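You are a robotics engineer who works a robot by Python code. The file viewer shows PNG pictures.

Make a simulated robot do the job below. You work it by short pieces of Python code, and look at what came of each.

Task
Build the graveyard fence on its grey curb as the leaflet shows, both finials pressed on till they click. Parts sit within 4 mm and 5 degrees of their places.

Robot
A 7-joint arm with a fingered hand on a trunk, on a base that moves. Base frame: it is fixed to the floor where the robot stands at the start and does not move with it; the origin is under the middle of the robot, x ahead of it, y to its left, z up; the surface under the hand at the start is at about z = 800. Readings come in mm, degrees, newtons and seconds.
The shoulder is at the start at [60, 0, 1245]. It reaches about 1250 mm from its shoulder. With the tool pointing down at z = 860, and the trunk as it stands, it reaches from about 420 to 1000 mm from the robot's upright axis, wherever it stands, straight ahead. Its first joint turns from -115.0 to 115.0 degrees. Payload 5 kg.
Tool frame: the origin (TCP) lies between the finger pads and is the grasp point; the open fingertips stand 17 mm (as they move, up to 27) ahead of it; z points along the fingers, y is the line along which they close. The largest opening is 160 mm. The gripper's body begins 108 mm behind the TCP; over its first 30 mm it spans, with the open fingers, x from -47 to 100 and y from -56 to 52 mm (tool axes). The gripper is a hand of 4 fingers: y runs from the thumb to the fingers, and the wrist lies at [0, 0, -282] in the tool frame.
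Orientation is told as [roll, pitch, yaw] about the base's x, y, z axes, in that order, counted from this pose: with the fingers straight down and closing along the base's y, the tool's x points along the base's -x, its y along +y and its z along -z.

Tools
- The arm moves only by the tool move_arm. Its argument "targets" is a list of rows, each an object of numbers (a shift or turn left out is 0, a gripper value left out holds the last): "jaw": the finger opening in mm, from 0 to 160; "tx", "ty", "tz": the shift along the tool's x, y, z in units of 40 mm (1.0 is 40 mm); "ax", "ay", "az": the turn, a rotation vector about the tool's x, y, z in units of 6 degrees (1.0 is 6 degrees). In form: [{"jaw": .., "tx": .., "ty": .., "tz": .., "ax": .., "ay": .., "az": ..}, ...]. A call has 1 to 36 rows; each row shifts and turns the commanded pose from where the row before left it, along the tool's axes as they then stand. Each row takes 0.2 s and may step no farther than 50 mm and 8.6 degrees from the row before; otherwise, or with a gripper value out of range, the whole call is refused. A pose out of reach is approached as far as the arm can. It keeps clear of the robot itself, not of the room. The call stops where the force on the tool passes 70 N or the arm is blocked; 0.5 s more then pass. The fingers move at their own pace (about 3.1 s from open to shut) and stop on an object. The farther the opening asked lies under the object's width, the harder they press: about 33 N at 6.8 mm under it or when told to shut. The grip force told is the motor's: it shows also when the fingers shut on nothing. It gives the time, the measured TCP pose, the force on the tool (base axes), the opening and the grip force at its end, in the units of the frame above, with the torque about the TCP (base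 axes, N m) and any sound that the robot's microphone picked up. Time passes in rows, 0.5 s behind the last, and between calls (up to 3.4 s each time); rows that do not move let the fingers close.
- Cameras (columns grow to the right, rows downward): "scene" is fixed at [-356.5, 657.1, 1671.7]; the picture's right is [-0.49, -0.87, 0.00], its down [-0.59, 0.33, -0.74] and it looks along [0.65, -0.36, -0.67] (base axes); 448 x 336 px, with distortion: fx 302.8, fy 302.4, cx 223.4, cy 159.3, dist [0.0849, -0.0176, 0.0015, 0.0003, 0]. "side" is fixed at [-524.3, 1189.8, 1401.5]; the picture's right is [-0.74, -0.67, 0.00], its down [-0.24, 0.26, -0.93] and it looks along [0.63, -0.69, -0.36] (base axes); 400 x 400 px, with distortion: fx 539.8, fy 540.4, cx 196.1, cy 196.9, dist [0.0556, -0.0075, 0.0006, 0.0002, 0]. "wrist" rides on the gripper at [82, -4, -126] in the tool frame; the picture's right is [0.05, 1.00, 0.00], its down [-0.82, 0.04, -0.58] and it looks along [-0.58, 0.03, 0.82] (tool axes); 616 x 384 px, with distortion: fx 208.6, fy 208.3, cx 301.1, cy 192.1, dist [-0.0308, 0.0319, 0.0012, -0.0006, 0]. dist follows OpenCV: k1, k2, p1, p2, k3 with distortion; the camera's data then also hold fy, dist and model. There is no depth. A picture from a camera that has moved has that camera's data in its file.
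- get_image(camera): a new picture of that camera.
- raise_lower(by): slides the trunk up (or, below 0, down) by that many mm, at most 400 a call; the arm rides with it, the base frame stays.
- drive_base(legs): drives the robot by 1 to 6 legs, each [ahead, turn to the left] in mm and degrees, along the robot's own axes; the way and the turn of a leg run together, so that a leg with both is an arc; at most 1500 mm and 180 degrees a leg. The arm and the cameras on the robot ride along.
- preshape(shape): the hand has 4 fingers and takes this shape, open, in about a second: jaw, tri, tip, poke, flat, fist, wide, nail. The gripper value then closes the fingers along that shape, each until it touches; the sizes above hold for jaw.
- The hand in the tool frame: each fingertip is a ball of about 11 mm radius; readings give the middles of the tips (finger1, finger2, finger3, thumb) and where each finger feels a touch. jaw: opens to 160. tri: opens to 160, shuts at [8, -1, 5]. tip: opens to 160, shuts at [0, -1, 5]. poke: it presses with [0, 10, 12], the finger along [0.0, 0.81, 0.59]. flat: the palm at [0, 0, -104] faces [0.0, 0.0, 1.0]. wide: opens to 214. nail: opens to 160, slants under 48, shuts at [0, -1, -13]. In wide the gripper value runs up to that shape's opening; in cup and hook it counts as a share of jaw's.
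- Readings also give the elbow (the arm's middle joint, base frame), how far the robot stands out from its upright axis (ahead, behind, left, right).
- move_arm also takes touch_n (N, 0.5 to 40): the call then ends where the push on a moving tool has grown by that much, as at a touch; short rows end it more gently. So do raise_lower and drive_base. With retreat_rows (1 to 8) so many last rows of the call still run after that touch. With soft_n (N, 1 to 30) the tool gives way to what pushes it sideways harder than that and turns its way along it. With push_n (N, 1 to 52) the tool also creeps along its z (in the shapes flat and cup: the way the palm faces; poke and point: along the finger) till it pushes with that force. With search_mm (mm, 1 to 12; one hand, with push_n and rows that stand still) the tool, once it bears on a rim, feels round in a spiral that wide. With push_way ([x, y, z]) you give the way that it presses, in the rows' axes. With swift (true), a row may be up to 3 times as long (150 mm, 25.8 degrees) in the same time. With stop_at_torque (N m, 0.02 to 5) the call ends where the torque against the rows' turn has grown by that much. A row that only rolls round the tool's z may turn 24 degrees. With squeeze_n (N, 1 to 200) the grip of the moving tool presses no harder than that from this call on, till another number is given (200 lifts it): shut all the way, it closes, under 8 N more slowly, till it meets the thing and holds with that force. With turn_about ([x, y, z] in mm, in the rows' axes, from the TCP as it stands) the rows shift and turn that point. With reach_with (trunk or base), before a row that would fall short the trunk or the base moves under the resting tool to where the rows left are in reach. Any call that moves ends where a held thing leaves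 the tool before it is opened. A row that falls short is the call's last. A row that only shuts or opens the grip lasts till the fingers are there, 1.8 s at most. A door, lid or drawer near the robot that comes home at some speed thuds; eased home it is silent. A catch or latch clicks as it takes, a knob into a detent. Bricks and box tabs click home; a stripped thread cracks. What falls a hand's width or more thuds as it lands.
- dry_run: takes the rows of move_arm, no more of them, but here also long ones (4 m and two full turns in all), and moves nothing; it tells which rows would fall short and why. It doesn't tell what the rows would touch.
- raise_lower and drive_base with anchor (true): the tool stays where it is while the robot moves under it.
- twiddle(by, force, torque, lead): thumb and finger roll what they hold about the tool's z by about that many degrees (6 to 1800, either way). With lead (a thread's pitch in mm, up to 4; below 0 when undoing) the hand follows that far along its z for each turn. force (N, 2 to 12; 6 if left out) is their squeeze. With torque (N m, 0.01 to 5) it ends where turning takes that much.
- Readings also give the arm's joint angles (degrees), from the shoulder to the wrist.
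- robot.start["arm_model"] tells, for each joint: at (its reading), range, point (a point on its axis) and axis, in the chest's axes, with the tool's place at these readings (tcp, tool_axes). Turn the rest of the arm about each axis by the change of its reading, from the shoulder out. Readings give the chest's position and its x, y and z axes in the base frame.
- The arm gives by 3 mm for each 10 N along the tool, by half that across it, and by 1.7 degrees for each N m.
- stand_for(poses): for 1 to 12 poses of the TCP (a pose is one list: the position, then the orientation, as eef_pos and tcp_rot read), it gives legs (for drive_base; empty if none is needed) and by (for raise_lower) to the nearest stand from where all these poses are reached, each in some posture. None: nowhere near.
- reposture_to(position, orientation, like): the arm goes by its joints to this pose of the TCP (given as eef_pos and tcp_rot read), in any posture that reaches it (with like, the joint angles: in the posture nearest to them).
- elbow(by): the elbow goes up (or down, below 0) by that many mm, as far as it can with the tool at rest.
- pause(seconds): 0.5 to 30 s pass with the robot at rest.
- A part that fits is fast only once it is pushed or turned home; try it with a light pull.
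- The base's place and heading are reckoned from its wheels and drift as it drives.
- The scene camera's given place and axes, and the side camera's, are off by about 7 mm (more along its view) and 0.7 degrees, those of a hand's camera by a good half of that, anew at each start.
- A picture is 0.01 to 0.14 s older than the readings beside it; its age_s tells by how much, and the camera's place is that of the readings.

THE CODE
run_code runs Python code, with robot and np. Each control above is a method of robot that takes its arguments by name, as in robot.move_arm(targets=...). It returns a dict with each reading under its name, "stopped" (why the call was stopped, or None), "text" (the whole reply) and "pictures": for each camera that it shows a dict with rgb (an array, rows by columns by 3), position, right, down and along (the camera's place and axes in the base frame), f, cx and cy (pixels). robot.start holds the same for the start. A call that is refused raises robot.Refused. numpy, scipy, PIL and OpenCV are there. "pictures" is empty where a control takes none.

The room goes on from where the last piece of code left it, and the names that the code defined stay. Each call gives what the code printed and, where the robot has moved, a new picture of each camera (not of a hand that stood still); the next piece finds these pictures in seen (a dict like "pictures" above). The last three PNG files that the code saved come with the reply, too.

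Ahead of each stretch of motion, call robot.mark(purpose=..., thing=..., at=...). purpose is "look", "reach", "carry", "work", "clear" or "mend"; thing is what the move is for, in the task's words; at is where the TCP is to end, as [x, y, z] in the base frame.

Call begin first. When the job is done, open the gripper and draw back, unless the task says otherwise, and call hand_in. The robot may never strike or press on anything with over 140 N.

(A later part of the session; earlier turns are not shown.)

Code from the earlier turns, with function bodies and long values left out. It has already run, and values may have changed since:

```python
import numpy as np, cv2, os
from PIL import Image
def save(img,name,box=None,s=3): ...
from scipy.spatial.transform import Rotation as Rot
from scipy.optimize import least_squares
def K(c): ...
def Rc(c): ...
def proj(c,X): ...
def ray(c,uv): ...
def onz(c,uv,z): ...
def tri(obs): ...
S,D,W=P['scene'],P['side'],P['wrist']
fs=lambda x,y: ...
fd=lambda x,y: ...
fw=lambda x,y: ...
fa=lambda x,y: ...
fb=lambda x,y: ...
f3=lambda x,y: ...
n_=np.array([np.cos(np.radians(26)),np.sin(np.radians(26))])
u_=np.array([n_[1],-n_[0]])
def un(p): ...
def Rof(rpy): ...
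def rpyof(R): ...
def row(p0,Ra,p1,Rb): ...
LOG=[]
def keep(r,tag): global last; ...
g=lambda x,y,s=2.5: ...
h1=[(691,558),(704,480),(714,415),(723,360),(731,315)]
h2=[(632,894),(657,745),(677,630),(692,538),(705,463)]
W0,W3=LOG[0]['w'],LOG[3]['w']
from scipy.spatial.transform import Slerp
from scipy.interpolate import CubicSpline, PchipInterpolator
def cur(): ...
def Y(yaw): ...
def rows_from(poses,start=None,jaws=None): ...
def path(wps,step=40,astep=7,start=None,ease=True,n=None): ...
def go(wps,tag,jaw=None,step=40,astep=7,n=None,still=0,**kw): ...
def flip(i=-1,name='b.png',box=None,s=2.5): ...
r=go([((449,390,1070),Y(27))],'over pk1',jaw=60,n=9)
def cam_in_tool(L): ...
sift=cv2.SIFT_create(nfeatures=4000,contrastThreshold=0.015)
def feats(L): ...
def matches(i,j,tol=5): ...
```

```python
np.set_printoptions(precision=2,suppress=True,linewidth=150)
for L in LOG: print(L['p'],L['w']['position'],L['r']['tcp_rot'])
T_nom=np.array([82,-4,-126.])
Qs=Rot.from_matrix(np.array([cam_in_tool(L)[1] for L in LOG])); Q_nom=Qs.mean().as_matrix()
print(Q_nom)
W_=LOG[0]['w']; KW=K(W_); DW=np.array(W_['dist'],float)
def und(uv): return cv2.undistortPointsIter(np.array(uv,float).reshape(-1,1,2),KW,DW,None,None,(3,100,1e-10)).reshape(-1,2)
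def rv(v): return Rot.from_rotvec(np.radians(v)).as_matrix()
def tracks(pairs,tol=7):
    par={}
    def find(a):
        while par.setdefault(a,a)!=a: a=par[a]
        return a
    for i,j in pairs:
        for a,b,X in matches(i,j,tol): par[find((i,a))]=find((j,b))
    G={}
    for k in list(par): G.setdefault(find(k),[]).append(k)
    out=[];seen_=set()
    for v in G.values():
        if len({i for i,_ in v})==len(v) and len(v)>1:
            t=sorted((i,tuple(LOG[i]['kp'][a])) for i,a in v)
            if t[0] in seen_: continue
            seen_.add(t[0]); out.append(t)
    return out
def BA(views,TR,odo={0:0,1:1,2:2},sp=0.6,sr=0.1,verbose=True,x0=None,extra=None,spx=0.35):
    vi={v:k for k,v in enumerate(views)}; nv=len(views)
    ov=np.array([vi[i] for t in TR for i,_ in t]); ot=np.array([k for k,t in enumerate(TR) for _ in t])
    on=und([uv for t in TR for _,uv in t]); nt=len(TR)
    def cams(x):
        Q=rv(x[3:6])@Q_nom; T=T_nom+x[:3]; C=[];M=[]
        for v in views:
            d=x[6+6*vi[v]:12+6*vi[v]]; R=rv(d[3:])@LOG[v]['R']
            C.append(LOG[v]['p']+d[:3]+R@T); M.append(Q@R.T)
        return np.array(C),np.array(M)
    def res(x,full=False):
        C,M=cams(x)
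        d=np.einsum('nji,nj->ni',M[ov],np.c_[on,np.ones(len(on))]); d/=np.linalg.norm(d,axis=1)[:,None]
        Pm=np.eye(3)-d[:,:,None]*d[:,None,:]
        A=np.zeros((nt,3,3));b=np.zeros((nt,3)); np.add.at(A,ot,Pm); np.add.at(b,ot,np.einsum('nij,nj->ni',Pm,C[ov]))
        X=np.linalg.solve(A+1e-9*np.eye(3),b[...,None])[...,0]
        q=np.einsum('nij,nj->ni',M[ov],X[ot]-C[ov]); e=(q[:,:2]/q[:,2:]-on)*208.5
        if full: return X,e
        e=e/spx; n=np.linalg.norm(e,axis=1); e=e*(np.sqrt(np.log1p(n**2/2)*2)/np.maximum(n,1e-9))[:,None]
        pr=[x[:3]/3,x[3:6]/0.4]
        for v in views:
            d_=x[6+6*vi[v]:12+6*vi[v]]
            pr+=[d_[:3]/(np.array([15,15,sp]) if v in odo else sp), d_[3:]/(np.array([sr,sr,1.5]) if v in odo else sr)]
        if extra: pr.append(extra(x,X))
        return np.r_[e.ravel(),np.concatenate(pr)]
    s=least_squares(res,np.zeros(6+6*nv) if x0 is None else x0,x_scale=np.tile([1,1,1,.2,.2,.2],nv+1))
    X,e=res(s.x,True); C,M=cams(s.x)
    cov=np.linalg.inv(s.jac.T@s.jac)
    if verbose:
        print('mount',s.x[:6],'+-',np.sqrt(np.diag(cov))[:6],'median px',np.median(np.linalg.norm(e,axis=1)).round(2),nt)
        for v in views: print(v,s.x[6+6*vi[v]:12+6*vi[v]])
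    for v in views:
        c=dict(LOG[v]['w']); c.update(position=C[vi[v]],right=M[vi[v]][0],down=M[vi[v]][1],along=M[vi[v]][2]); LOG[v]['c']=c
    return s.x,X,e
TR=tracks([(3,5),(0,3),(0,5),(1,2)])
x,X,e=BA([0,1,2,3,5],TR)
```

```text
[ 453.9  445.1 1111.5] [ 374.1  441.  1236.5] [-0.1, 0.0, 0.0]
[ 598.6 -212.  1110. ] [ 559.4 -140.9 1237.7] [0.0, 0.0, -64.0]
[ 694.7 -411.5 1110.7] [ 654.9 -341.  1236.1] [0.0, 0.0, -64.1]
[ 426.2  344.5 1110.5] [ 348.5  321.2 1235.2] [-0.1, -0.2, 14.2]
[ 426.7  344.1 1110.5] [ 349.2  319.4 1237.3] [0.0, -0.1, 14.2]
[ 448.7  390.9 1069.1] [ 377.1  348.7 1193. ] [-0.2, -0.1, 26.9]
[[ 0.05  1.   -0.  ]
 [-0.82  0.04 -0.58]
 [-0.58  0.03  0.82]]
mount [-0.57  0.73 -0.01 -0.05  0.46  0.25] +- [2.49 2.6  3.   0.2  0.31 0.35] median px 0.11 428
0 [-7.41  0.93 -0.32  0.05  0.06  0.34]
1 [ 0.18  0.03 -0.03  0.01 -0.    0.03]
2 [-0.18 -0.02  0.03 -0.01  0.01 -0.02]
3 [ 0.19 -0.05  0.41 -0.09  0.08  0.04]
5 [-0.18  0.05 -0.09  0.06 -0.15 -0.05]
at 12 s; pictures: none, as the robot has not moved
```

```python
def crop(i,box,s,name='a.png',pts=None,gam=1.0):
    im=LOG[i]['w']['rgb'] if isinstance(i,int) else i
    im=(255*(im/255.)**gam).astype(np.uint8)
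    x0,y0,x1,y1=box
    c=cv2.resize(im[y0:y1,x0:x1],None,fx=s,fy=s,interpolation=cv2.INTER_CUBIC)
    if pts is not None:
        for k,pl in enumerate(pts):
            col=[(255,0,0),(0,255,0),(0,160,255),(255,0,255)][k%4]
            for u,v in np.atleast_2d(pl): cv2.circle(c,(int(round((u-x0+.5)*s-.5)),int(round((v-y0+.5)*s-.5))),1,col,-1)
    Image.fromarray(c).save(name)
    return lambda x,y:(x0+(x+.5)/s-.5,y0+(y+.5)/s-.5)
def circ(c,r,n=40,R=None):
    a=np.linspace(0,2*np.pi,n,endpoint=False); o=np.c_[np.cos(a),np.sin(a),0*a]*r
    return np.array(c)+(o if R is None else o@R.T)
C0,C3,C5=[LOG[i]['c'] for i in (0,3,5)]
RK={}
for nm,a,b,c in [('post1',(500,631),(685,458),(777,460)),('pk1',(544,828),(705,597),(769,634)),('post2',(682,952),(696,660),(751,742)),('pk2',(786,1187),(713,817),(741,953)),('fin1',(307,832),(615,597),None),('fin2',None,(348,848),(341,812))]:
    o=[]
    if a:o.append((C0,fw(*a)))
    if b:o.append((C3,g(*b)))
    if c:o.append((C5,g(*c)))
    X,e=tri(o); RK[nm]=X; print(nm,X,un(X),e)
crop(5,(270,0,370,215),6,'a.png',[proj(C5,circ(RK[k],10)) for k in('post1','post2')],0.7)
crop(0,(185,0,345,185),7,'b.png',[proj(C0,circ(RK[k],10)) for k in('post1','post2')],0.7)
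crop(D['rgb'],(75,145,205,300),8,'c.png',None,0.7)
```

```text
post1 [ 485.84  414.85 1029.75] [-159.88  618.53 1029.75] [array([ 0.1, -0.6]), array([0.3, 0.4]), array([-0.7, -0. ])]
pk1 [440.39 392.78 971.06] [-159.98  568.    971.06] [array([ 0., -0.]), array([ 0.2, -0. ]), array([-0.3,  0. ])]
post2 [ 394.29  370.31 1030.38] [-159.98  516.72 1030.38] [array([-0.1, -0.3]), array([ 0.2, -0.3]), array([-0.5,  0.7])]
pk2 [ 349.62  347.44 1008.55] [-159.01  466.55 1008.55] [array([1.2, 1.3]), array([-0.2,  1.7]), array([ 0.5, -4.8])]
fin1 [464.25 493.39 846.87] [-239.94  633.55  846.87] [array([ 0.2, -1.1]), array([-0.5,  0.9])]
fin2 [272.76 566.33 853.08] [-389.44  493.41  853.08] [array([0.5, 0.1]), array([-0.4, -0.2])]
at 12 s; pictures: a.png, b.png, c.png
```

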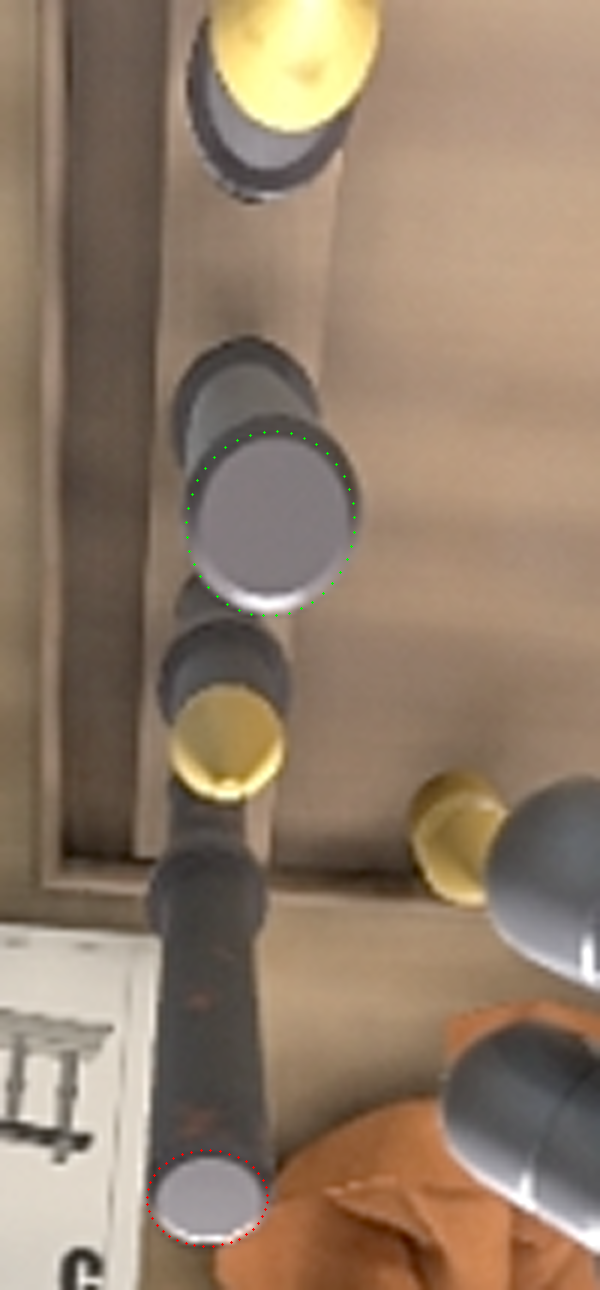

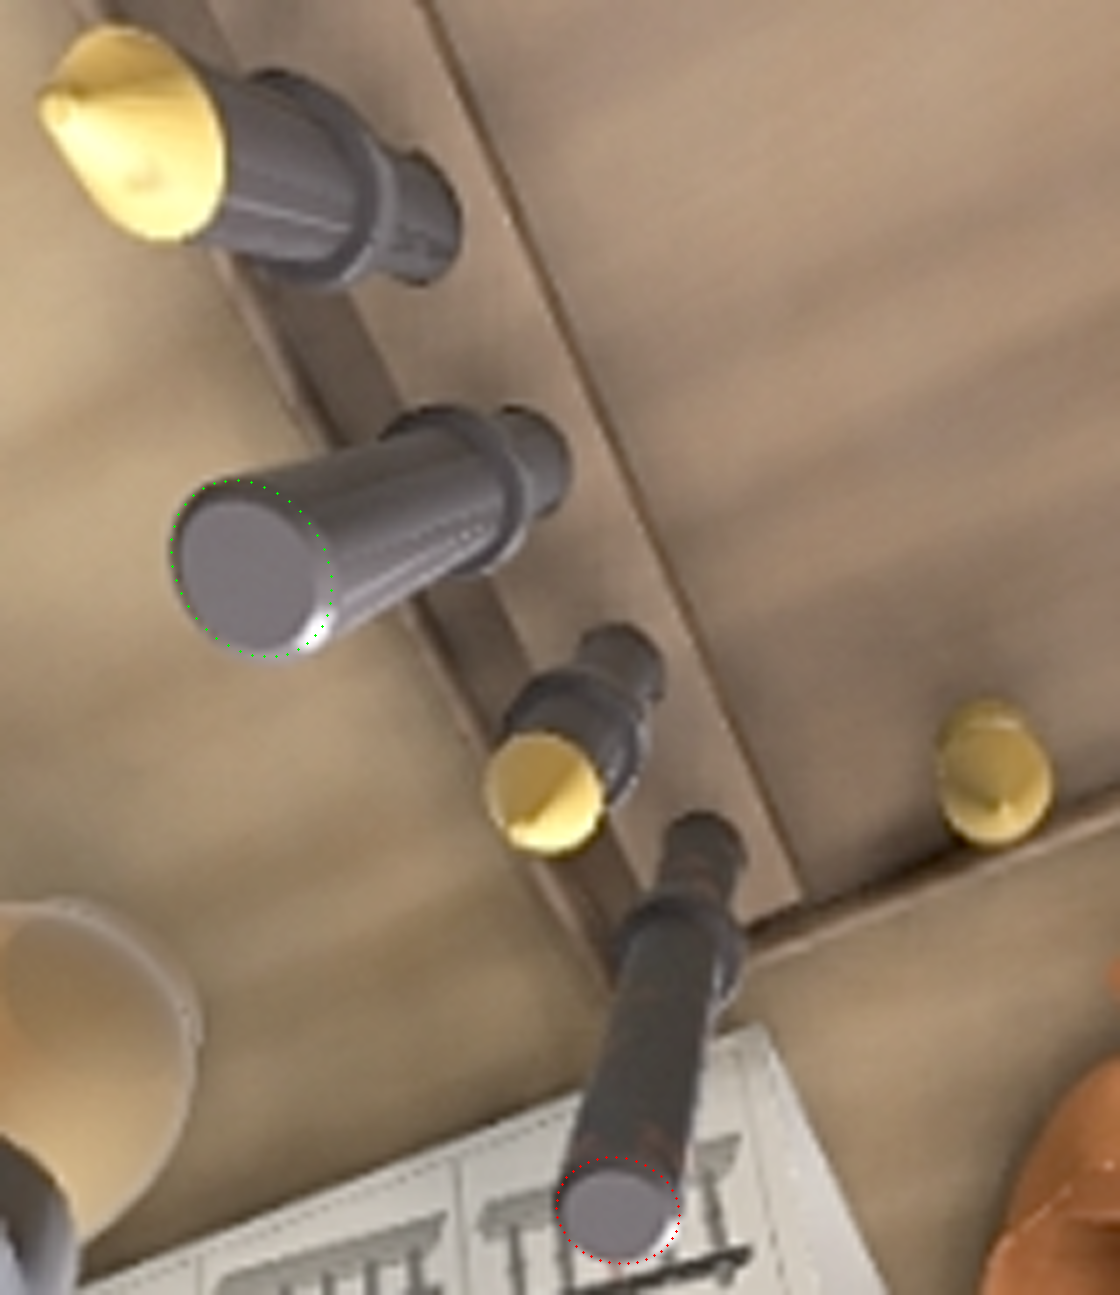

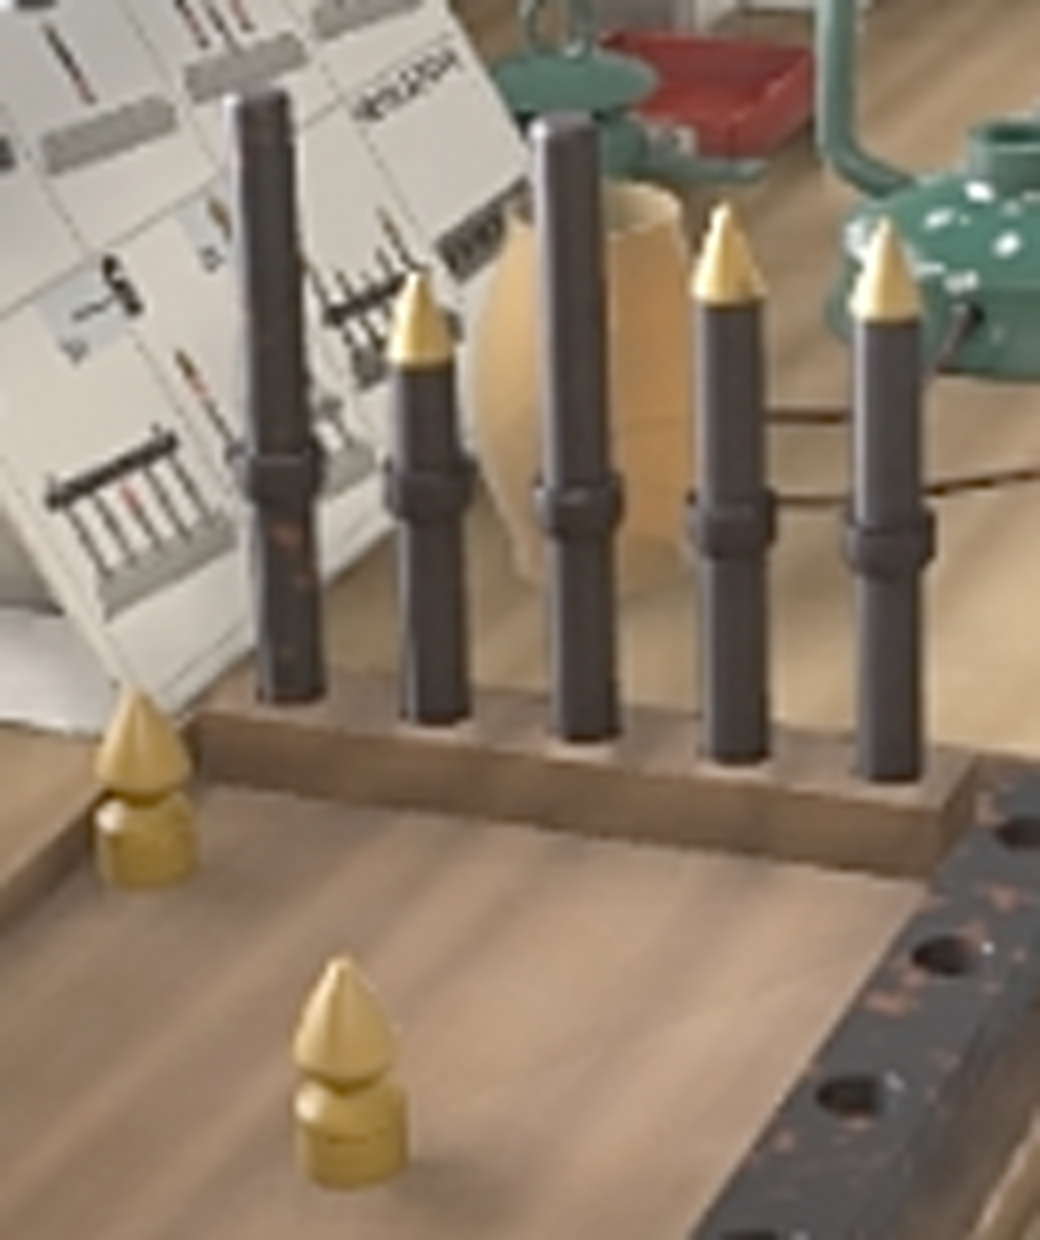

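```python
MOUNT=x[:6].copy()
def toolcam(m=None):
    m=MOUNT if m is None else m
    Q=rv(m[3:6])@Q_nom
    c=dict(W_); c.update(position=T_nom+m[:3],right=Q[0],down=Q[1],along=Q[2]); return c
def sph(c,X,r,n=40):
    d=np.array(X)-c['position']; L=np.linalg.norm(d); d/=L
    a=np.cross(d,[1,0.1,0]); a/=np.linalg.norm(a); b=np.cross(d,a)
    cc=np.array(X)-d*r*r/L; rr=r*np.sqrt(1-r*r/L/L)
    t=np.linspace(0,2*np.pi,n,endpoint=False)
    return proj(c,cc+rr*(np.cos(t)[:,None]*a+np.sin(t)[:,None]*b))
tc=toolcam()
crop(5,(200,110,420,240),6,'a.png',[sph(tc,t,11) for t in LOG[5]['tips']],0.7)
crop(1,(390,115,510,245),8,'b.png',[sph(tc,t,11) for t in LOG[1]['tips']],0.7)
crop(1,(120,140,220,220),8,'c.png',[sph(tc,t,11) for t in LOG[1]['tips']],0.7)
```

```text
at 12 s; pictures: a.png, b.png, c.png
```

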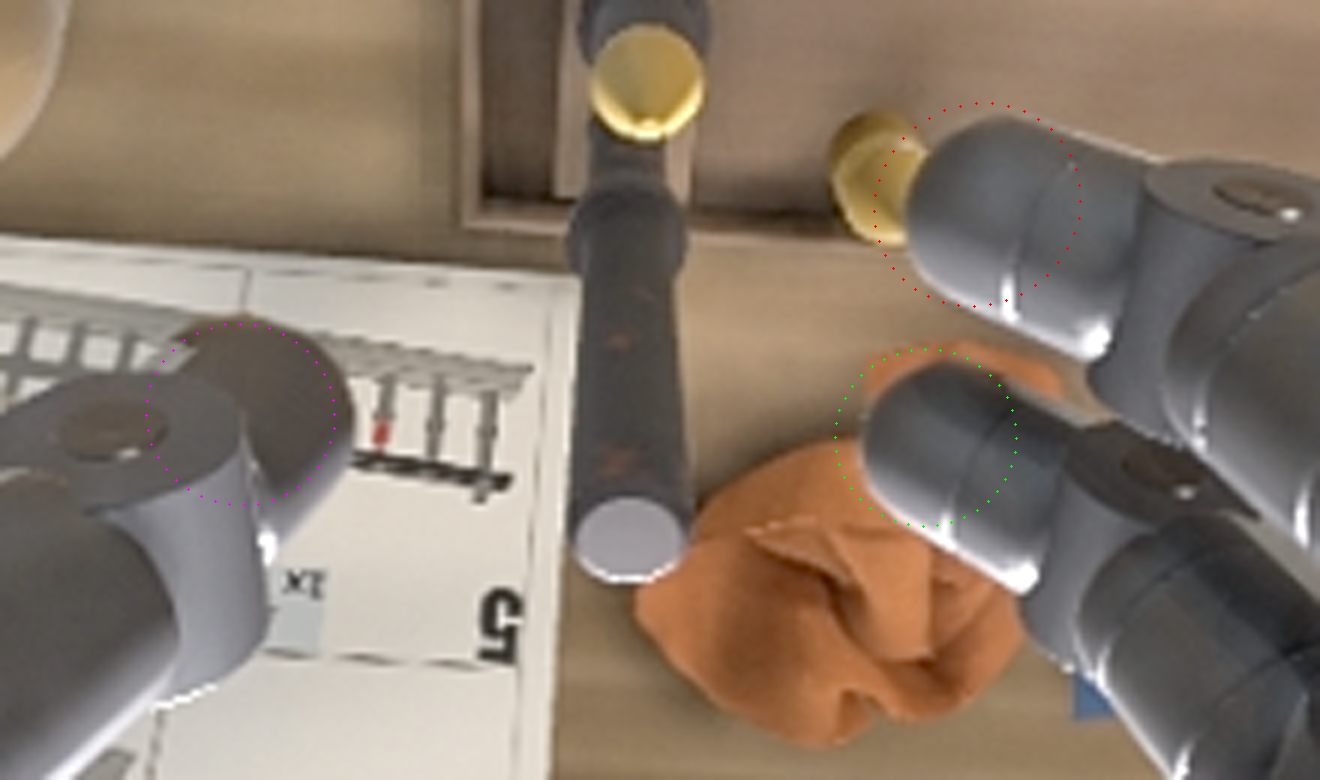

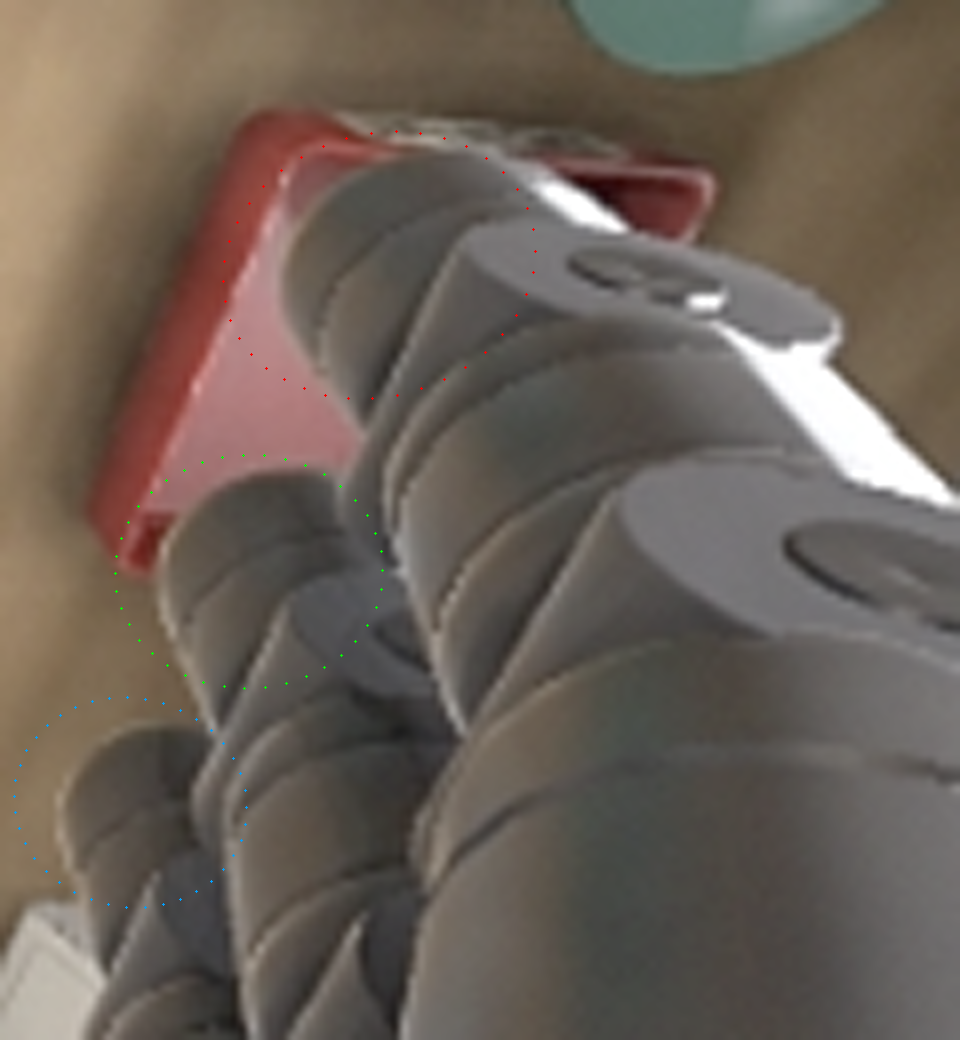

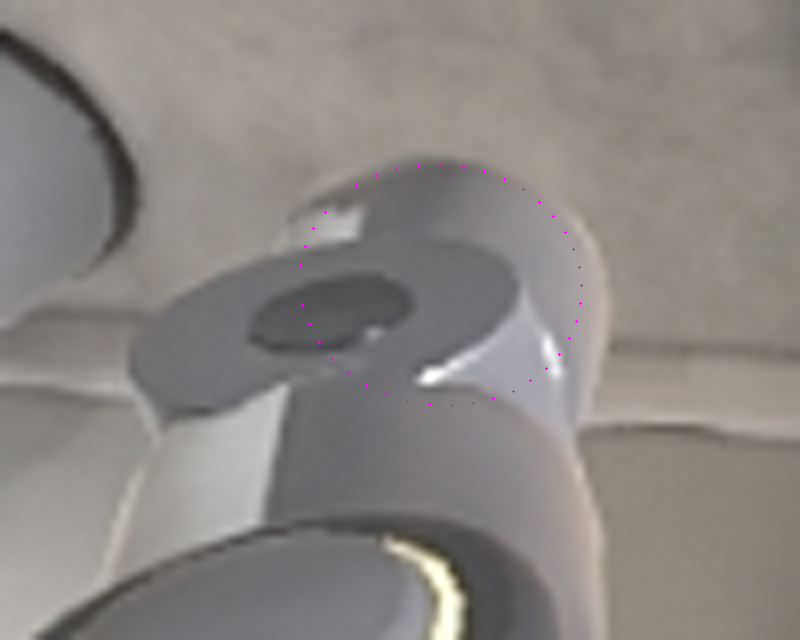

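```python
from scipy.ndimage import map_coordinates, gaussian_filter1d
def edge(img,p,n,L=2.0,sign=0):
    t=np.arange(-L-1,L+1.01,0.1); n=np.array(n)/np.linalg.norm(n); tg=np.array([-n[1],n[0]])
    prof=0
    for o in(-.6,0,.6):
        q=np.array(p)+t[:,None]*n+o*tg
        prof=prof+np.stack([map_coordinates(img[...,k],[q[:,1],q[:,0]],order=3,mode='nearest',prefilter=False) for k in range(3)],1)/3
    d=np.gradient(prof,t,axis=0)
    gm=np.linalg.norm(d,axis=1) if sign==0 else sign*d.sum(1)/1.73
    gm[np.abs(t)>L]=0; k=gm.argmax()
    return np.array(p)+t[k]*n,gm[k]
def fimg(i): return LOG[i]['w']['rgb'].astype(float)
fa6=lambda x,y:(200+(x+.5)/6-.5,110+(y+.5)/6-.5)
fb8=lambda x,y:(390+(x+.5)/8-.5,115+(y+.5)/8-.5)
fc8=lambda x,y:(120+(x+.5)/8-.5,140+(y+.5)/8-.5)
SIL=[]
def addsil(i,tip,kind,pts,f,cen):
    im=fimg(i); o=[]
    for p in pts:
        p=np.array(f(*p)); q,gm=edge(im,p,p-np.array(f(*cen)),1.2); o.append(q)
    SIL.append((np.array(tip,float),kind,und(o)))
addsil(5,(30,39.0,5.9),0,[(906,215),(915,175),(940,141),(975,122),(1005,117),(915,255),(940,285)],fa6,(1000,210))
addsil(5,(0,39.0,5.9),0,[(861,440),(870,405),(895,378),(930,364),(955,363),(870,478),(890,503)],fa6,(945,443))
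addsil(5,(0,-44.7,3.5),1,[(354,420),(345,380),(320,345),(285,323),(245,316),(205,322),(350,455)],fa6,(250,418))
addsil(1,(30,89.5,6.1),0,[(283,280),(300,222),(350,177),(420,153),(470,153),(295,325)],fb8,(410,275))
addsil(1,(0,89.8,6.1),0,[(159,575),(175,525),(215,488),(265,470),(310,470),(168,620)],fb8,(270,580))
addsil(1,(-30,89.5,6.3),0,[(58,815),(75,770),(110,740),(155,725),(66,855)],fb8,(160,820))
addsil(1,(0,-92.4,4.0),1,[(610,300),(595,245),(555,198),(495,168),(435,158),(370,170),(603,350)],fc8,(460,295))
def silres(m,rad):
    Q=rv(m[3:6])@Q_nom; T=T_nom+m[:3]; out=[]
    for tip,k,on in SIL:
        d=np.c_[on,np.ones(len(on))]@Q; d/=np.linalg.norm(d,axis=1)[:,None]
        out.append(np.linalg.norm(np.cross(d,tip-T),axis=1)-rad[k])
    return out
def extra(x,X):
    o=silres(x,(0,0)); r=[np.mean(np.concatenate([a for a,s in zip(o,SIL) if s[1]==k])) for k in(0,1)]
    extra.r=r
    return np.concatenate([(a-r[s[1]]) for a,s in zip(o,SIL)])/0.5
x,X,e=BA([0,1,2,3,5],TR,extra=extra)
extra(x,X);print(extra.r,silres(x,extra.r))
MOUNT=x[:6].copy()
C0,C3,C5=[LOG[i]['c'] for i in (0,3,5)]
for nm,a,b,c in [('post1',(500,631),(685,458),(777,460)),('pk1',(544,828),(705,597),(769,634)),('post2',(682,952),(696,660),(751,742)),('pk2',(786,1187),(713,817),None),('fin1',(307,832),(615,597),None),('fin2',None,(348,848),(341,812))]:
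    o=[]
    if a:o.append((C0,fw(*a)))
    if b:o.append((C3,g(*b)))
    if c:o.append((C5,g(*c)))
    X_,e_=tri(o); RK[nm]=X_; print(nm,X_,un(X_),e_)
```

```text
mount [-1.2   0.31  3.81 -0.12  0.93  0.04] +- [0.45 0.66 0.54 0.19 0.2  0.15] median px 0.12 428
0 [-6.    1.6  -0.38  0.04  0.04  0.34]
1 [ 0.9   0.44  0.01  0.01 -0.01  0.04]
2 [-0.9  -0.44 -0.01 -0.01  0.01 -0.01]
3 [ 0.15  0.18  0.61 -0.07  0.06  0.05]
5 [-0.14 -0.18 -0.22  0.06 -0.12 -0.05]
[np.float64(10.051169436595595), np.float64(13.114196346850767)] [array([-0.24, -0.06,  0.02,  0.06,  0.31,  0.33,  0.21]), array([-0.41, -0.13,  0.02,  0.23,  0.49, -0.58,  0.19]), array([-0.64, -0.45, -0.39, -0.22,  0.45,  0.97, -0.31]), array([-0.09, -0.43, -0.55,  0.42, -0.26, -0.26]), array([0.82, 0.75, 0.17, 0.12, 0.18, 0.82]), array([-0.4 , -0.45, -0.4 , -0.47, -0.39]), array([ 0.35,  0.64, -0.39,  0.01, -0.03, -0.54,  0.55])]
post1 [ 487.8   413.13 1025.12] [-157.48  619.54 1025.12] [array([ 0.2, -0.7]), array([0.3, 0.5]), array([-0.7,  0. ])]
pk1 [442.01 391.06 966.41] [-157.72  568.71  966.41] [array([ 0. , -0.1]), array([ 0.2, -0. ]), array([-0.4,  0.1])]
post2 [ 395.59  369.13 1026.03] [-158.36  517.37 1026.03] [array([-0.1, -0.5]), array([ 0.3, -0.2]), array([-0.6,  0.8])]
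pk2 [ 349.66  346.01 1005.  ] [-157.71  465.95 1005.  ] [array([-0.1, -0.6]), array([-0.2,  0.4])]
fin1 [466.77 491.23 841.39] [-236.9   634.87  841.39] [array([ 0.2, -1.1]), array([-0.5,  0.9])]
fin2 [275.17 566.13 846.8 ] [-388.21  495.5   846.8 ] [array([0.5, 0.1]), array([-0.4, -0.2])]
at 12 s; pictures: none, as the robot has not moved
```

```python
fd8=lambda x,y:(75+(x+.5)/8-.5,145+(y+.5)/8-.5)
def zline(c,uv,xy):
    d=ray(c,uv); p=np.array(c['position']); t=(np.array(xy[:2])-p[:2])@d[:2]/(d[:2]@d[:2]); return (p+t*d)[2]
RK['pk3']=RK['pk2']+(RK['pk2']-RK['post1'])/3*[1,1,0]
for k,pp in {'post1':[(258,97),(276,455),(280,492),(291,690)],'pk1':[(416,268),(421,357),(428,468),(430,505),(436,710)],'post2':[(565,124),(578,487),(580,520),(588,728)],'pk2':[(725,200),(729,294),(732,503),(733,540),(735,750)],'pk3':[(885,217),(886,310),(889,520),(889,558),(890,768)],'fin1':[(137,686),(143,770),(146,800),(148,872)],'fin2':[(341,955),(346,1050),(350,1085),(353,1170)]}.items():
    print(k,np.array([zline(D,fd8(*p),RK[k]) for p in pp]))
```

```text
post1 [1027.69  911.7   899.25  831.45]
pk1 [978.3  949.59 913.13 900.82 831.27]
post2 [1028.53  912.98  902.1   832.1 ]
pk2 [1009.55  980.26  913.43  901.33  831.23]
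pk3 [1009.11  980.41  913.86  901.55  832.06]
fin1 [864.98 837.2  827.15 802.98]
fin2 [872.53 844.7  834.29 808.88]
at 12 s; pictures: none, as the robot has not moved
```

```python
robot.mark(purpose='reach',thing='short middle picket',at=[441,392,938])
r=robot.preshape(shape='tip'); last=r; print(r['fingertips'],r['gripper_width'])
R=Y(26); tgt=np.array([*RK['pk1'][:2],938])+R@[0,1.3,0]
r=go([((tgt[0]+1,tgt[1],1030),R),(tgt,R)],'at pk1',jaw=46,n=11)
flip()
```

```text
[[29.6, 117.1, -7.7], [-0.1, 88.5, 7.5], [-29.4, 123.8, -14.9], [-0.2, -86.5, 5.4]] 159.5
6 at pk1 t: 15.8
eef_pos: [441.9, 393.2, 939.2]
tcp_rot: [0.3, 0.3, 26.0]
contact_force: [-0.7, 0.1, -0.2]
wrist_torque: [0.02, 0.01, -0.01]
gripper_width: 47.1
grip_force: 0.1
shape: tip
fingertips: [[29.6, 124.9, -14.5], [0.3, 30.8, 6.0], [-30.2, 124.3, -14.5], [-0.2, -39.1, 3.7]]
joint angles: [-34.5, 43.3, 19.2, 106.6, -23.0, 34.0, -33.8]
elbow: [391.4, 105.7, 1581.8]
joints allow a turn about the tool's z of: [270.0, -170.0]
trunk travel left (down, up): [-600.0, 390.0]
robot x, y, heading: [95.7, -199.0, 14.1]
stands out: [541.0, 310.0, 634.0, 350.0]
chest position: [97.0, -198.1, 1245.0]
chest axes: [[0.9696, 0.2449, -0.0002], [-0.2449, 0.9696, -0.0002], [0.0001, 0.0003, 1.0]]
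   err [0.46 0.97 1.2 ] rows 11
at 16 s; pictures: scene, wrist, side, b.png
```

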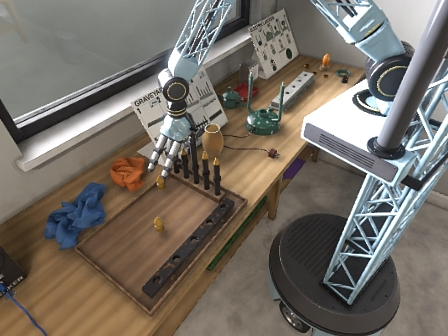

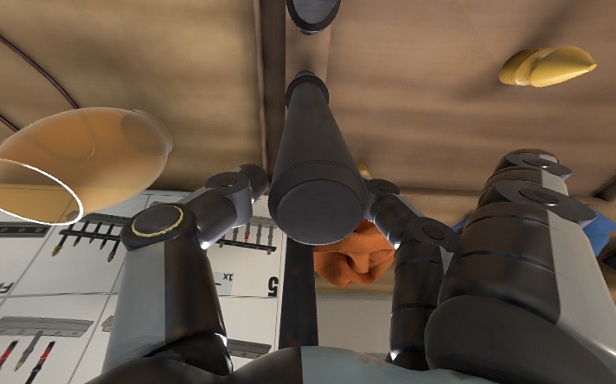

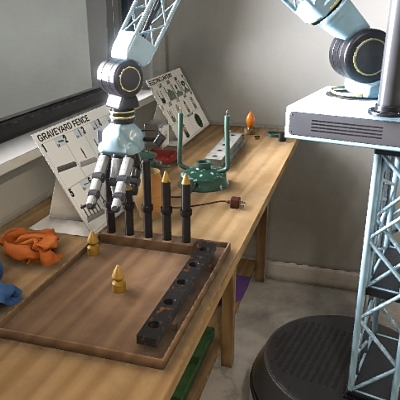

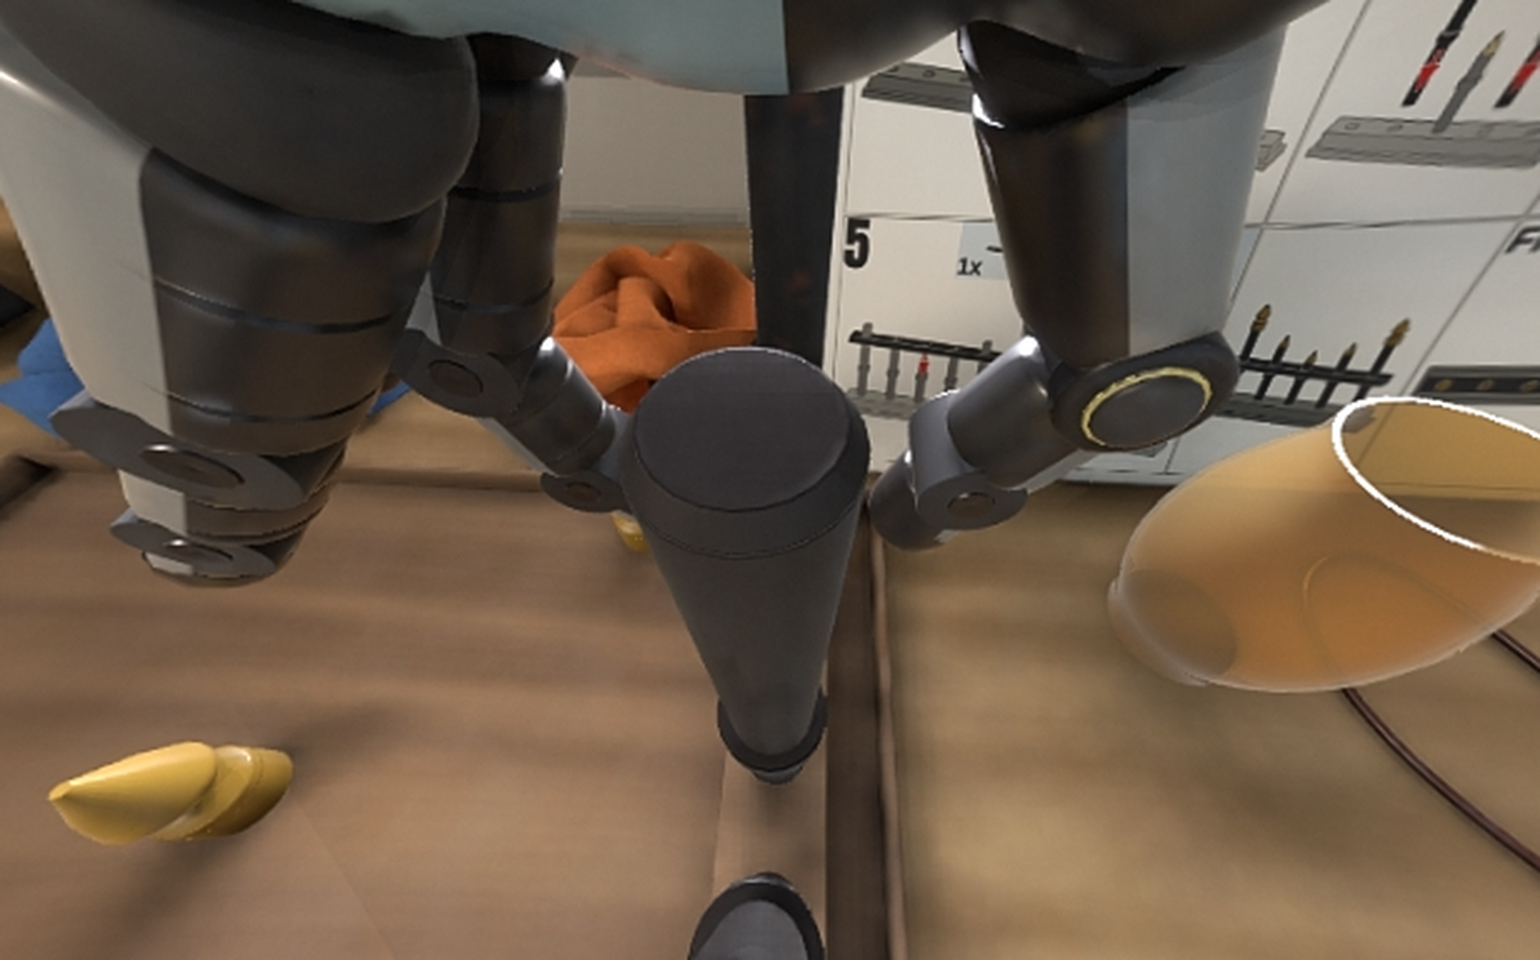

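```python
print([ (i,j,len(matches(i,j,7))) for i,j in [(3,6),(5,6),(0,6)]])
TR=tracks([(3,5),(0,3),(0,5),(1,2),(3,6),(5,6),(0,6)])
man=[[(0,fw(500,631)),(3,g(685,458)),(5,g(777,460))],[(3,g(348,848)),(5,g(341,812)),(6,g(52,797))]]
x,X,e=BA([0,1,2,3,5,6],TR,extra=extra); MOUNT=x[:6].copy()
C0,C3,C5,C6=[LOG[i]['c'] for i in (0,3,5,6)]
for nm,a,b,c,d in [('post1',(500,631),(685,458),(777,460),None),('pk1',(544,828),(705,597),(769,634),None),('post2',(682,952),(696,660),(751,742),(742,425)),('pk2',(786,1187),(713,817),None,None),('fin1',(307,832),(615,597),None,None),('fin2',None,(348,848),(341,812),(52,797))]:
    o=[]
    if a:o.append((C0,fw(*a)))
    if b:o.append((C3,g(*b)))
    if c:o.append((C5,g(*c)))
    if d:o.append((C6,g(*d)))
    X_,e_=tri(o); RK[nm]=X_; print(nm,X_,un(X_),e_)
p2=RK['post2']
crop(6,(240,50,400,260),5,'a.png',[proj(C6,circ(p2,8)),proj(C6,circ(p2-[0,0,4],10)),proj(C6,circ([*p2[:2],912],13)),proj(C6,circ([*p2[:2],830],10))],0.6)
```

```text
[(3, 6, 28), (5, 6, 56), (0, 6, 20)]
mount [-1.19 -0.18  4.02 -0.09  0.74 -0.06] +- [0.39 0.59 0.51 0.16 0.17 0.14] median px 0.12 471
0 [-6.17  0.42 -0.39  0.07  0.07  0.31]
1 [ 0.86  0.4  -0.    0.01 -0.01  0.04]
2 [-0.86 -0.41  0.   -0.01  0.01 -0.01]
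3 [ 0.43  0.8   0.35 -0.03  0.08  0.03]
5 [-0.37  0.07  0.35  0.12 -0.14 -0.06]
6 [-0.04 -0.87 -0.3  -0.07 -0.03  0.03]
post1 [ 485.9   412.71 1027.97] [-157.93  617.65 1027.97] [array([ 0.2, -0.6]), array([0.3, 0.4]), array([-0.7,  0. ])]
pk1 [440.76 391.22 970.03] [-158.41  567.65  970.03] [array([ 0. , -0.1]), array([ 0.2, -0.1]), array([-0.3,  0.1])]
post2 [ 395.06  369.38 1028.57] [-158.82  517.   1028.57] [array([-0.1, -0.4]), array([ 0.2, -0.3]), array([-0.5,  0.8]), array([-0.5,  0.3])]
pk2 [ 349.79  346.71 1007.89] [-158.28  466.38 1007.89] [array([-0.1, -0.5]), array([-0.2,  0.4])]
fin1 [465.02 490.38 847.45] [-236.91  632.92  847.45] [array([ 0.2, -1.1]), array([-0.5,  0.9])]
fin2 [278.92 558.31 862.84] [-379.53  495.44  862.84] [array([0.2, 0.8]), array([-0.2, -0.2]), array([ 0.7, -1.4])]
at 16 s; pictures: a.png
```

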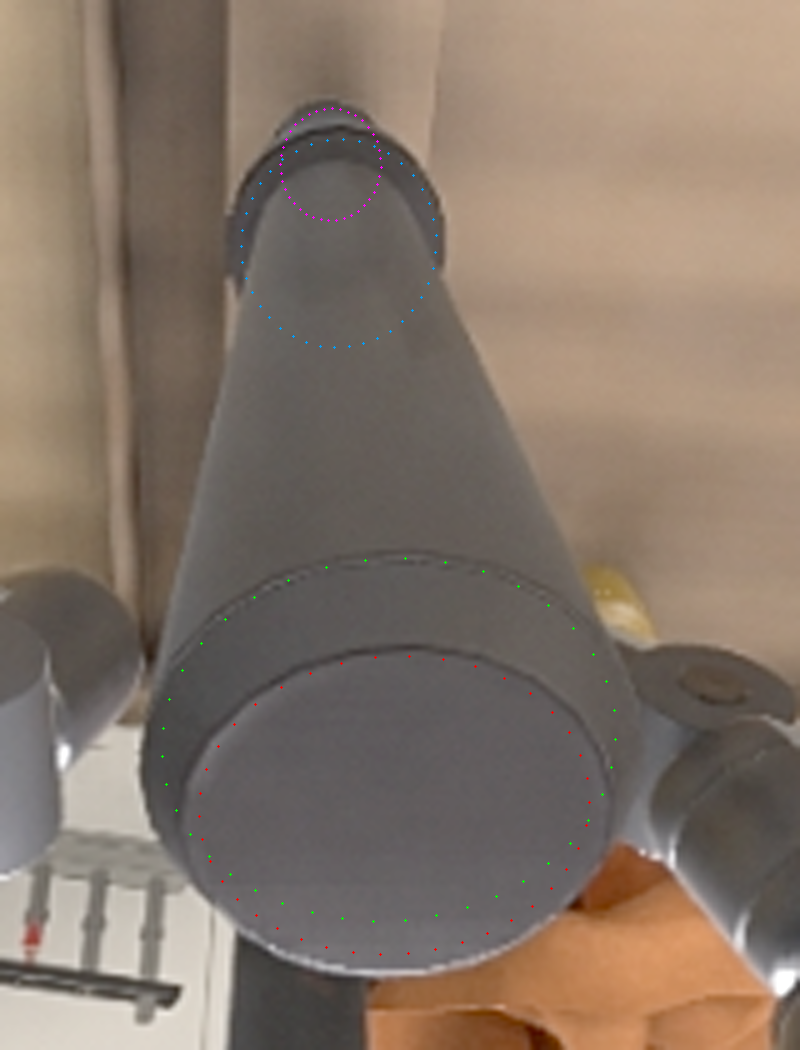

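```python
robot.mark(purpose='reach',thing='short middle picket',at=[440,393,938])
r=robot.move_arm(targets=[dict(tx=1.4/40,ty=1.3/40,tz=0.5/40,jaw=30),dict(jaw=0)],squeeze_n=20); keep(r,'grip pk1')
flip()
```

```text
7 grip pk1 t: 17.4
eef_pos: [437.9, 393.4, 937.9]
tcp_rot: [0.3, 0.3, 26.0]
contact_force: [-0.9, -0.4, 0.1]
wrist_torque: [0.03, 0.02, 0.02]
gripper_width: 17.9
grip_force: 19.9
shape: tip
fingertips: [[30.1, 115.2, -6.6], [-0.2, 15.2, 6.5], [-30.2, 119.7, -11.0], [0.3, -22.3, 4.1]]
touch: [-, [1.2, 8.7, 6.1], -, [-0.2, -12.1, 4.2]]
joint angles: [-34.7, 43.2, 19.1, 106.8, -23.0, 33.8, -33.5]
elbow: [388.4, 106.6, 1579.8]
joints allow a turn about the tool's z of: [270.0, -170.0]
trunk travel left (down, up): [-600.0, 390.0]
robot x, y, heading: [95.7, -199.0, 14.1]
stands out: [538.0, 310.0, 629.0, 350.0]
chest position: [97.0, -198.0, 1245.0]
chest axes: [[0.9696, 0.2449, -0.0001], [-0.2449, 0.9696, -0.0003], [0.0, 0.0004, 1.0]]
at 17 s; pictures: scene, wrist, side, b.png
```

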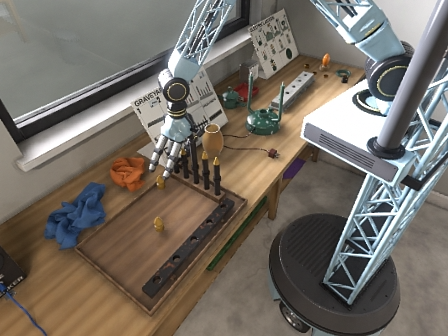

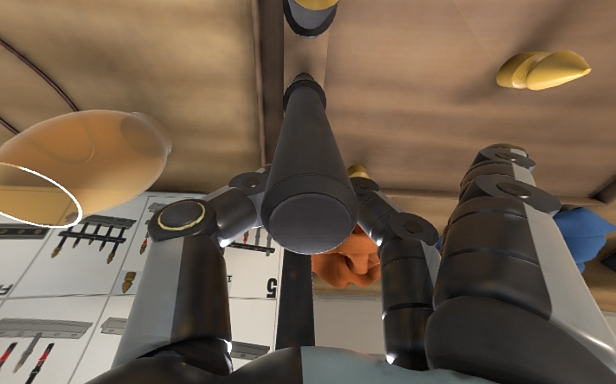

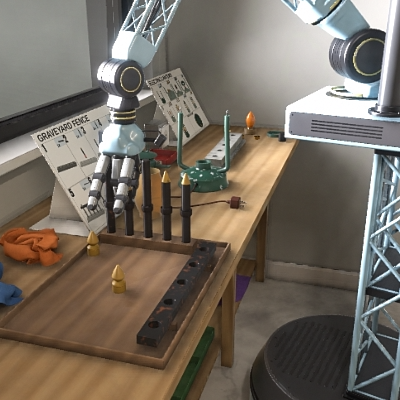

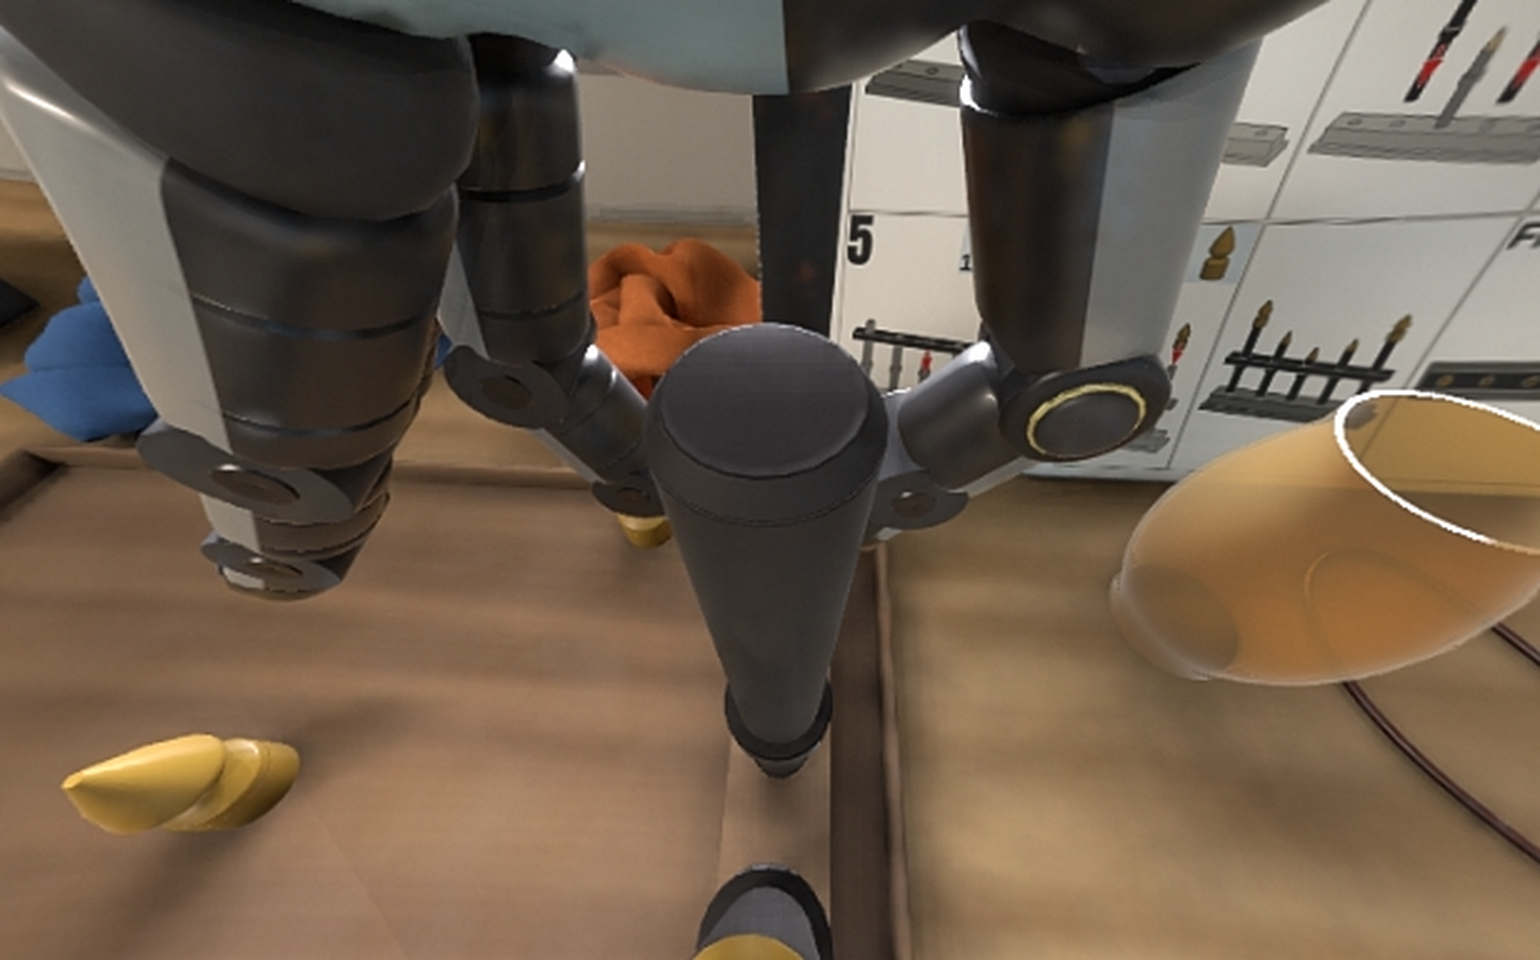

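```python
def P3(u,n,z): return np.array([*(u*u_+n*n_),z])
HO=np.array([tri([(LOG[1]['c'],g(*a)),(LOG[2]['c'],g(*b))])[0] for a,b in zip(h1,h2)]); print(HO,[un(h) for h in HO])
p,R=cur(); u0,n0,z0=un(p)
robot.mark(purpose='carry',thing='short middle picket',at=[794,-418,950])
wps=[(P3(u0,n0,z0+15),R),(P3(u0,n0,z0+70),R),(P3(u0+70,n0-5,1110),Y(20)),(P3(150,545,1200),Y(-10)),(P3(363,525,1220),Y(-38)),(P3(550,510,1170),Y(-58)),(P3(680,505,1055),Y(-64))]
poses=path(wps,40)
poses=[(P3(u0,n0,z0+5),R)]+poses
rw=rows_from(poses); print(len(rw)); print(robot.dry_run(targets=rw)['text'])
r=robot.move_arm(targets=rw); keep(r,'pk1 pre-hover'); print(np.array(r['eef_pos'])-wps[-1][0])
flip()
```

```text
[[ 720.22 -276.77  837.29]
 [ 755.03 -348.55  837.34]
 [ 790.45 -421.14  836.75]
 [ 825.5  -493.32  837.79]
 [ 862.47 -568.41  833.54]] [array([564.48, 526.01, 837.29]), array([644.26, 525.82, 837.34]), array([725.03, 525.84, 836.75]), array([805.27, 525.69, 837.79]), array([888.97, 526.01, 833.54])]
29
every row is in reach
fingertips at the last pose, as now bent (base frame): [[844.0, -313.0, 1065.0], [769.0, -383.0, 1052.0], [875.0, -365.0, 1069.0], [734.0, -400.0, 1054.0]]
8 pk1 pre-hover t: 23.9
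eef_pos: [753.9, -389.3, 1057.8]
tcp_rot: [0.0, -0.2, -63.9]
contact_force: [-0.8, 0.9, -0.3]
wrist_torque: [-0.03, -0.01, 0.01]
gripper_width: 17.8
grip_force: 20.0
shape: tip
fingertips: [[30.3, 94.8, 3.6], [-0.2, 15.2, 6.5], [-30.2, 94.6, 4.2], [0.1, -22.3, 3.2]]
touch: [-, [0.3, 8.7, 6.2], -, [0.3, -12.0, 3.7]]
joint angles: [27.1, 30.9, -7.6, 107.2, 5.8, 42.1, -50.0]
elbow: [436.3, -256.4, 1652.5]
joints allow a turn about the tool's z of: [270.0, -180.0]
trunk travel left (down, up): [-600.0, 390.0]
robot x, y, heading: [95.7, -199.0, 14.1]
stands out: [705.0, 310.0, 350.0, 413.0]
chest position: [96.9, -198.3, 1245.0]
chest axes: [[0.9696, 0.2449, -0.0001], [-0.2449, 0.9696, -0.0001], [0.0, 0.0001, 1.0]]
[1.92 0.5  2.8 ]
at 24 s; pictures: scene, wrist, side, b.png
```

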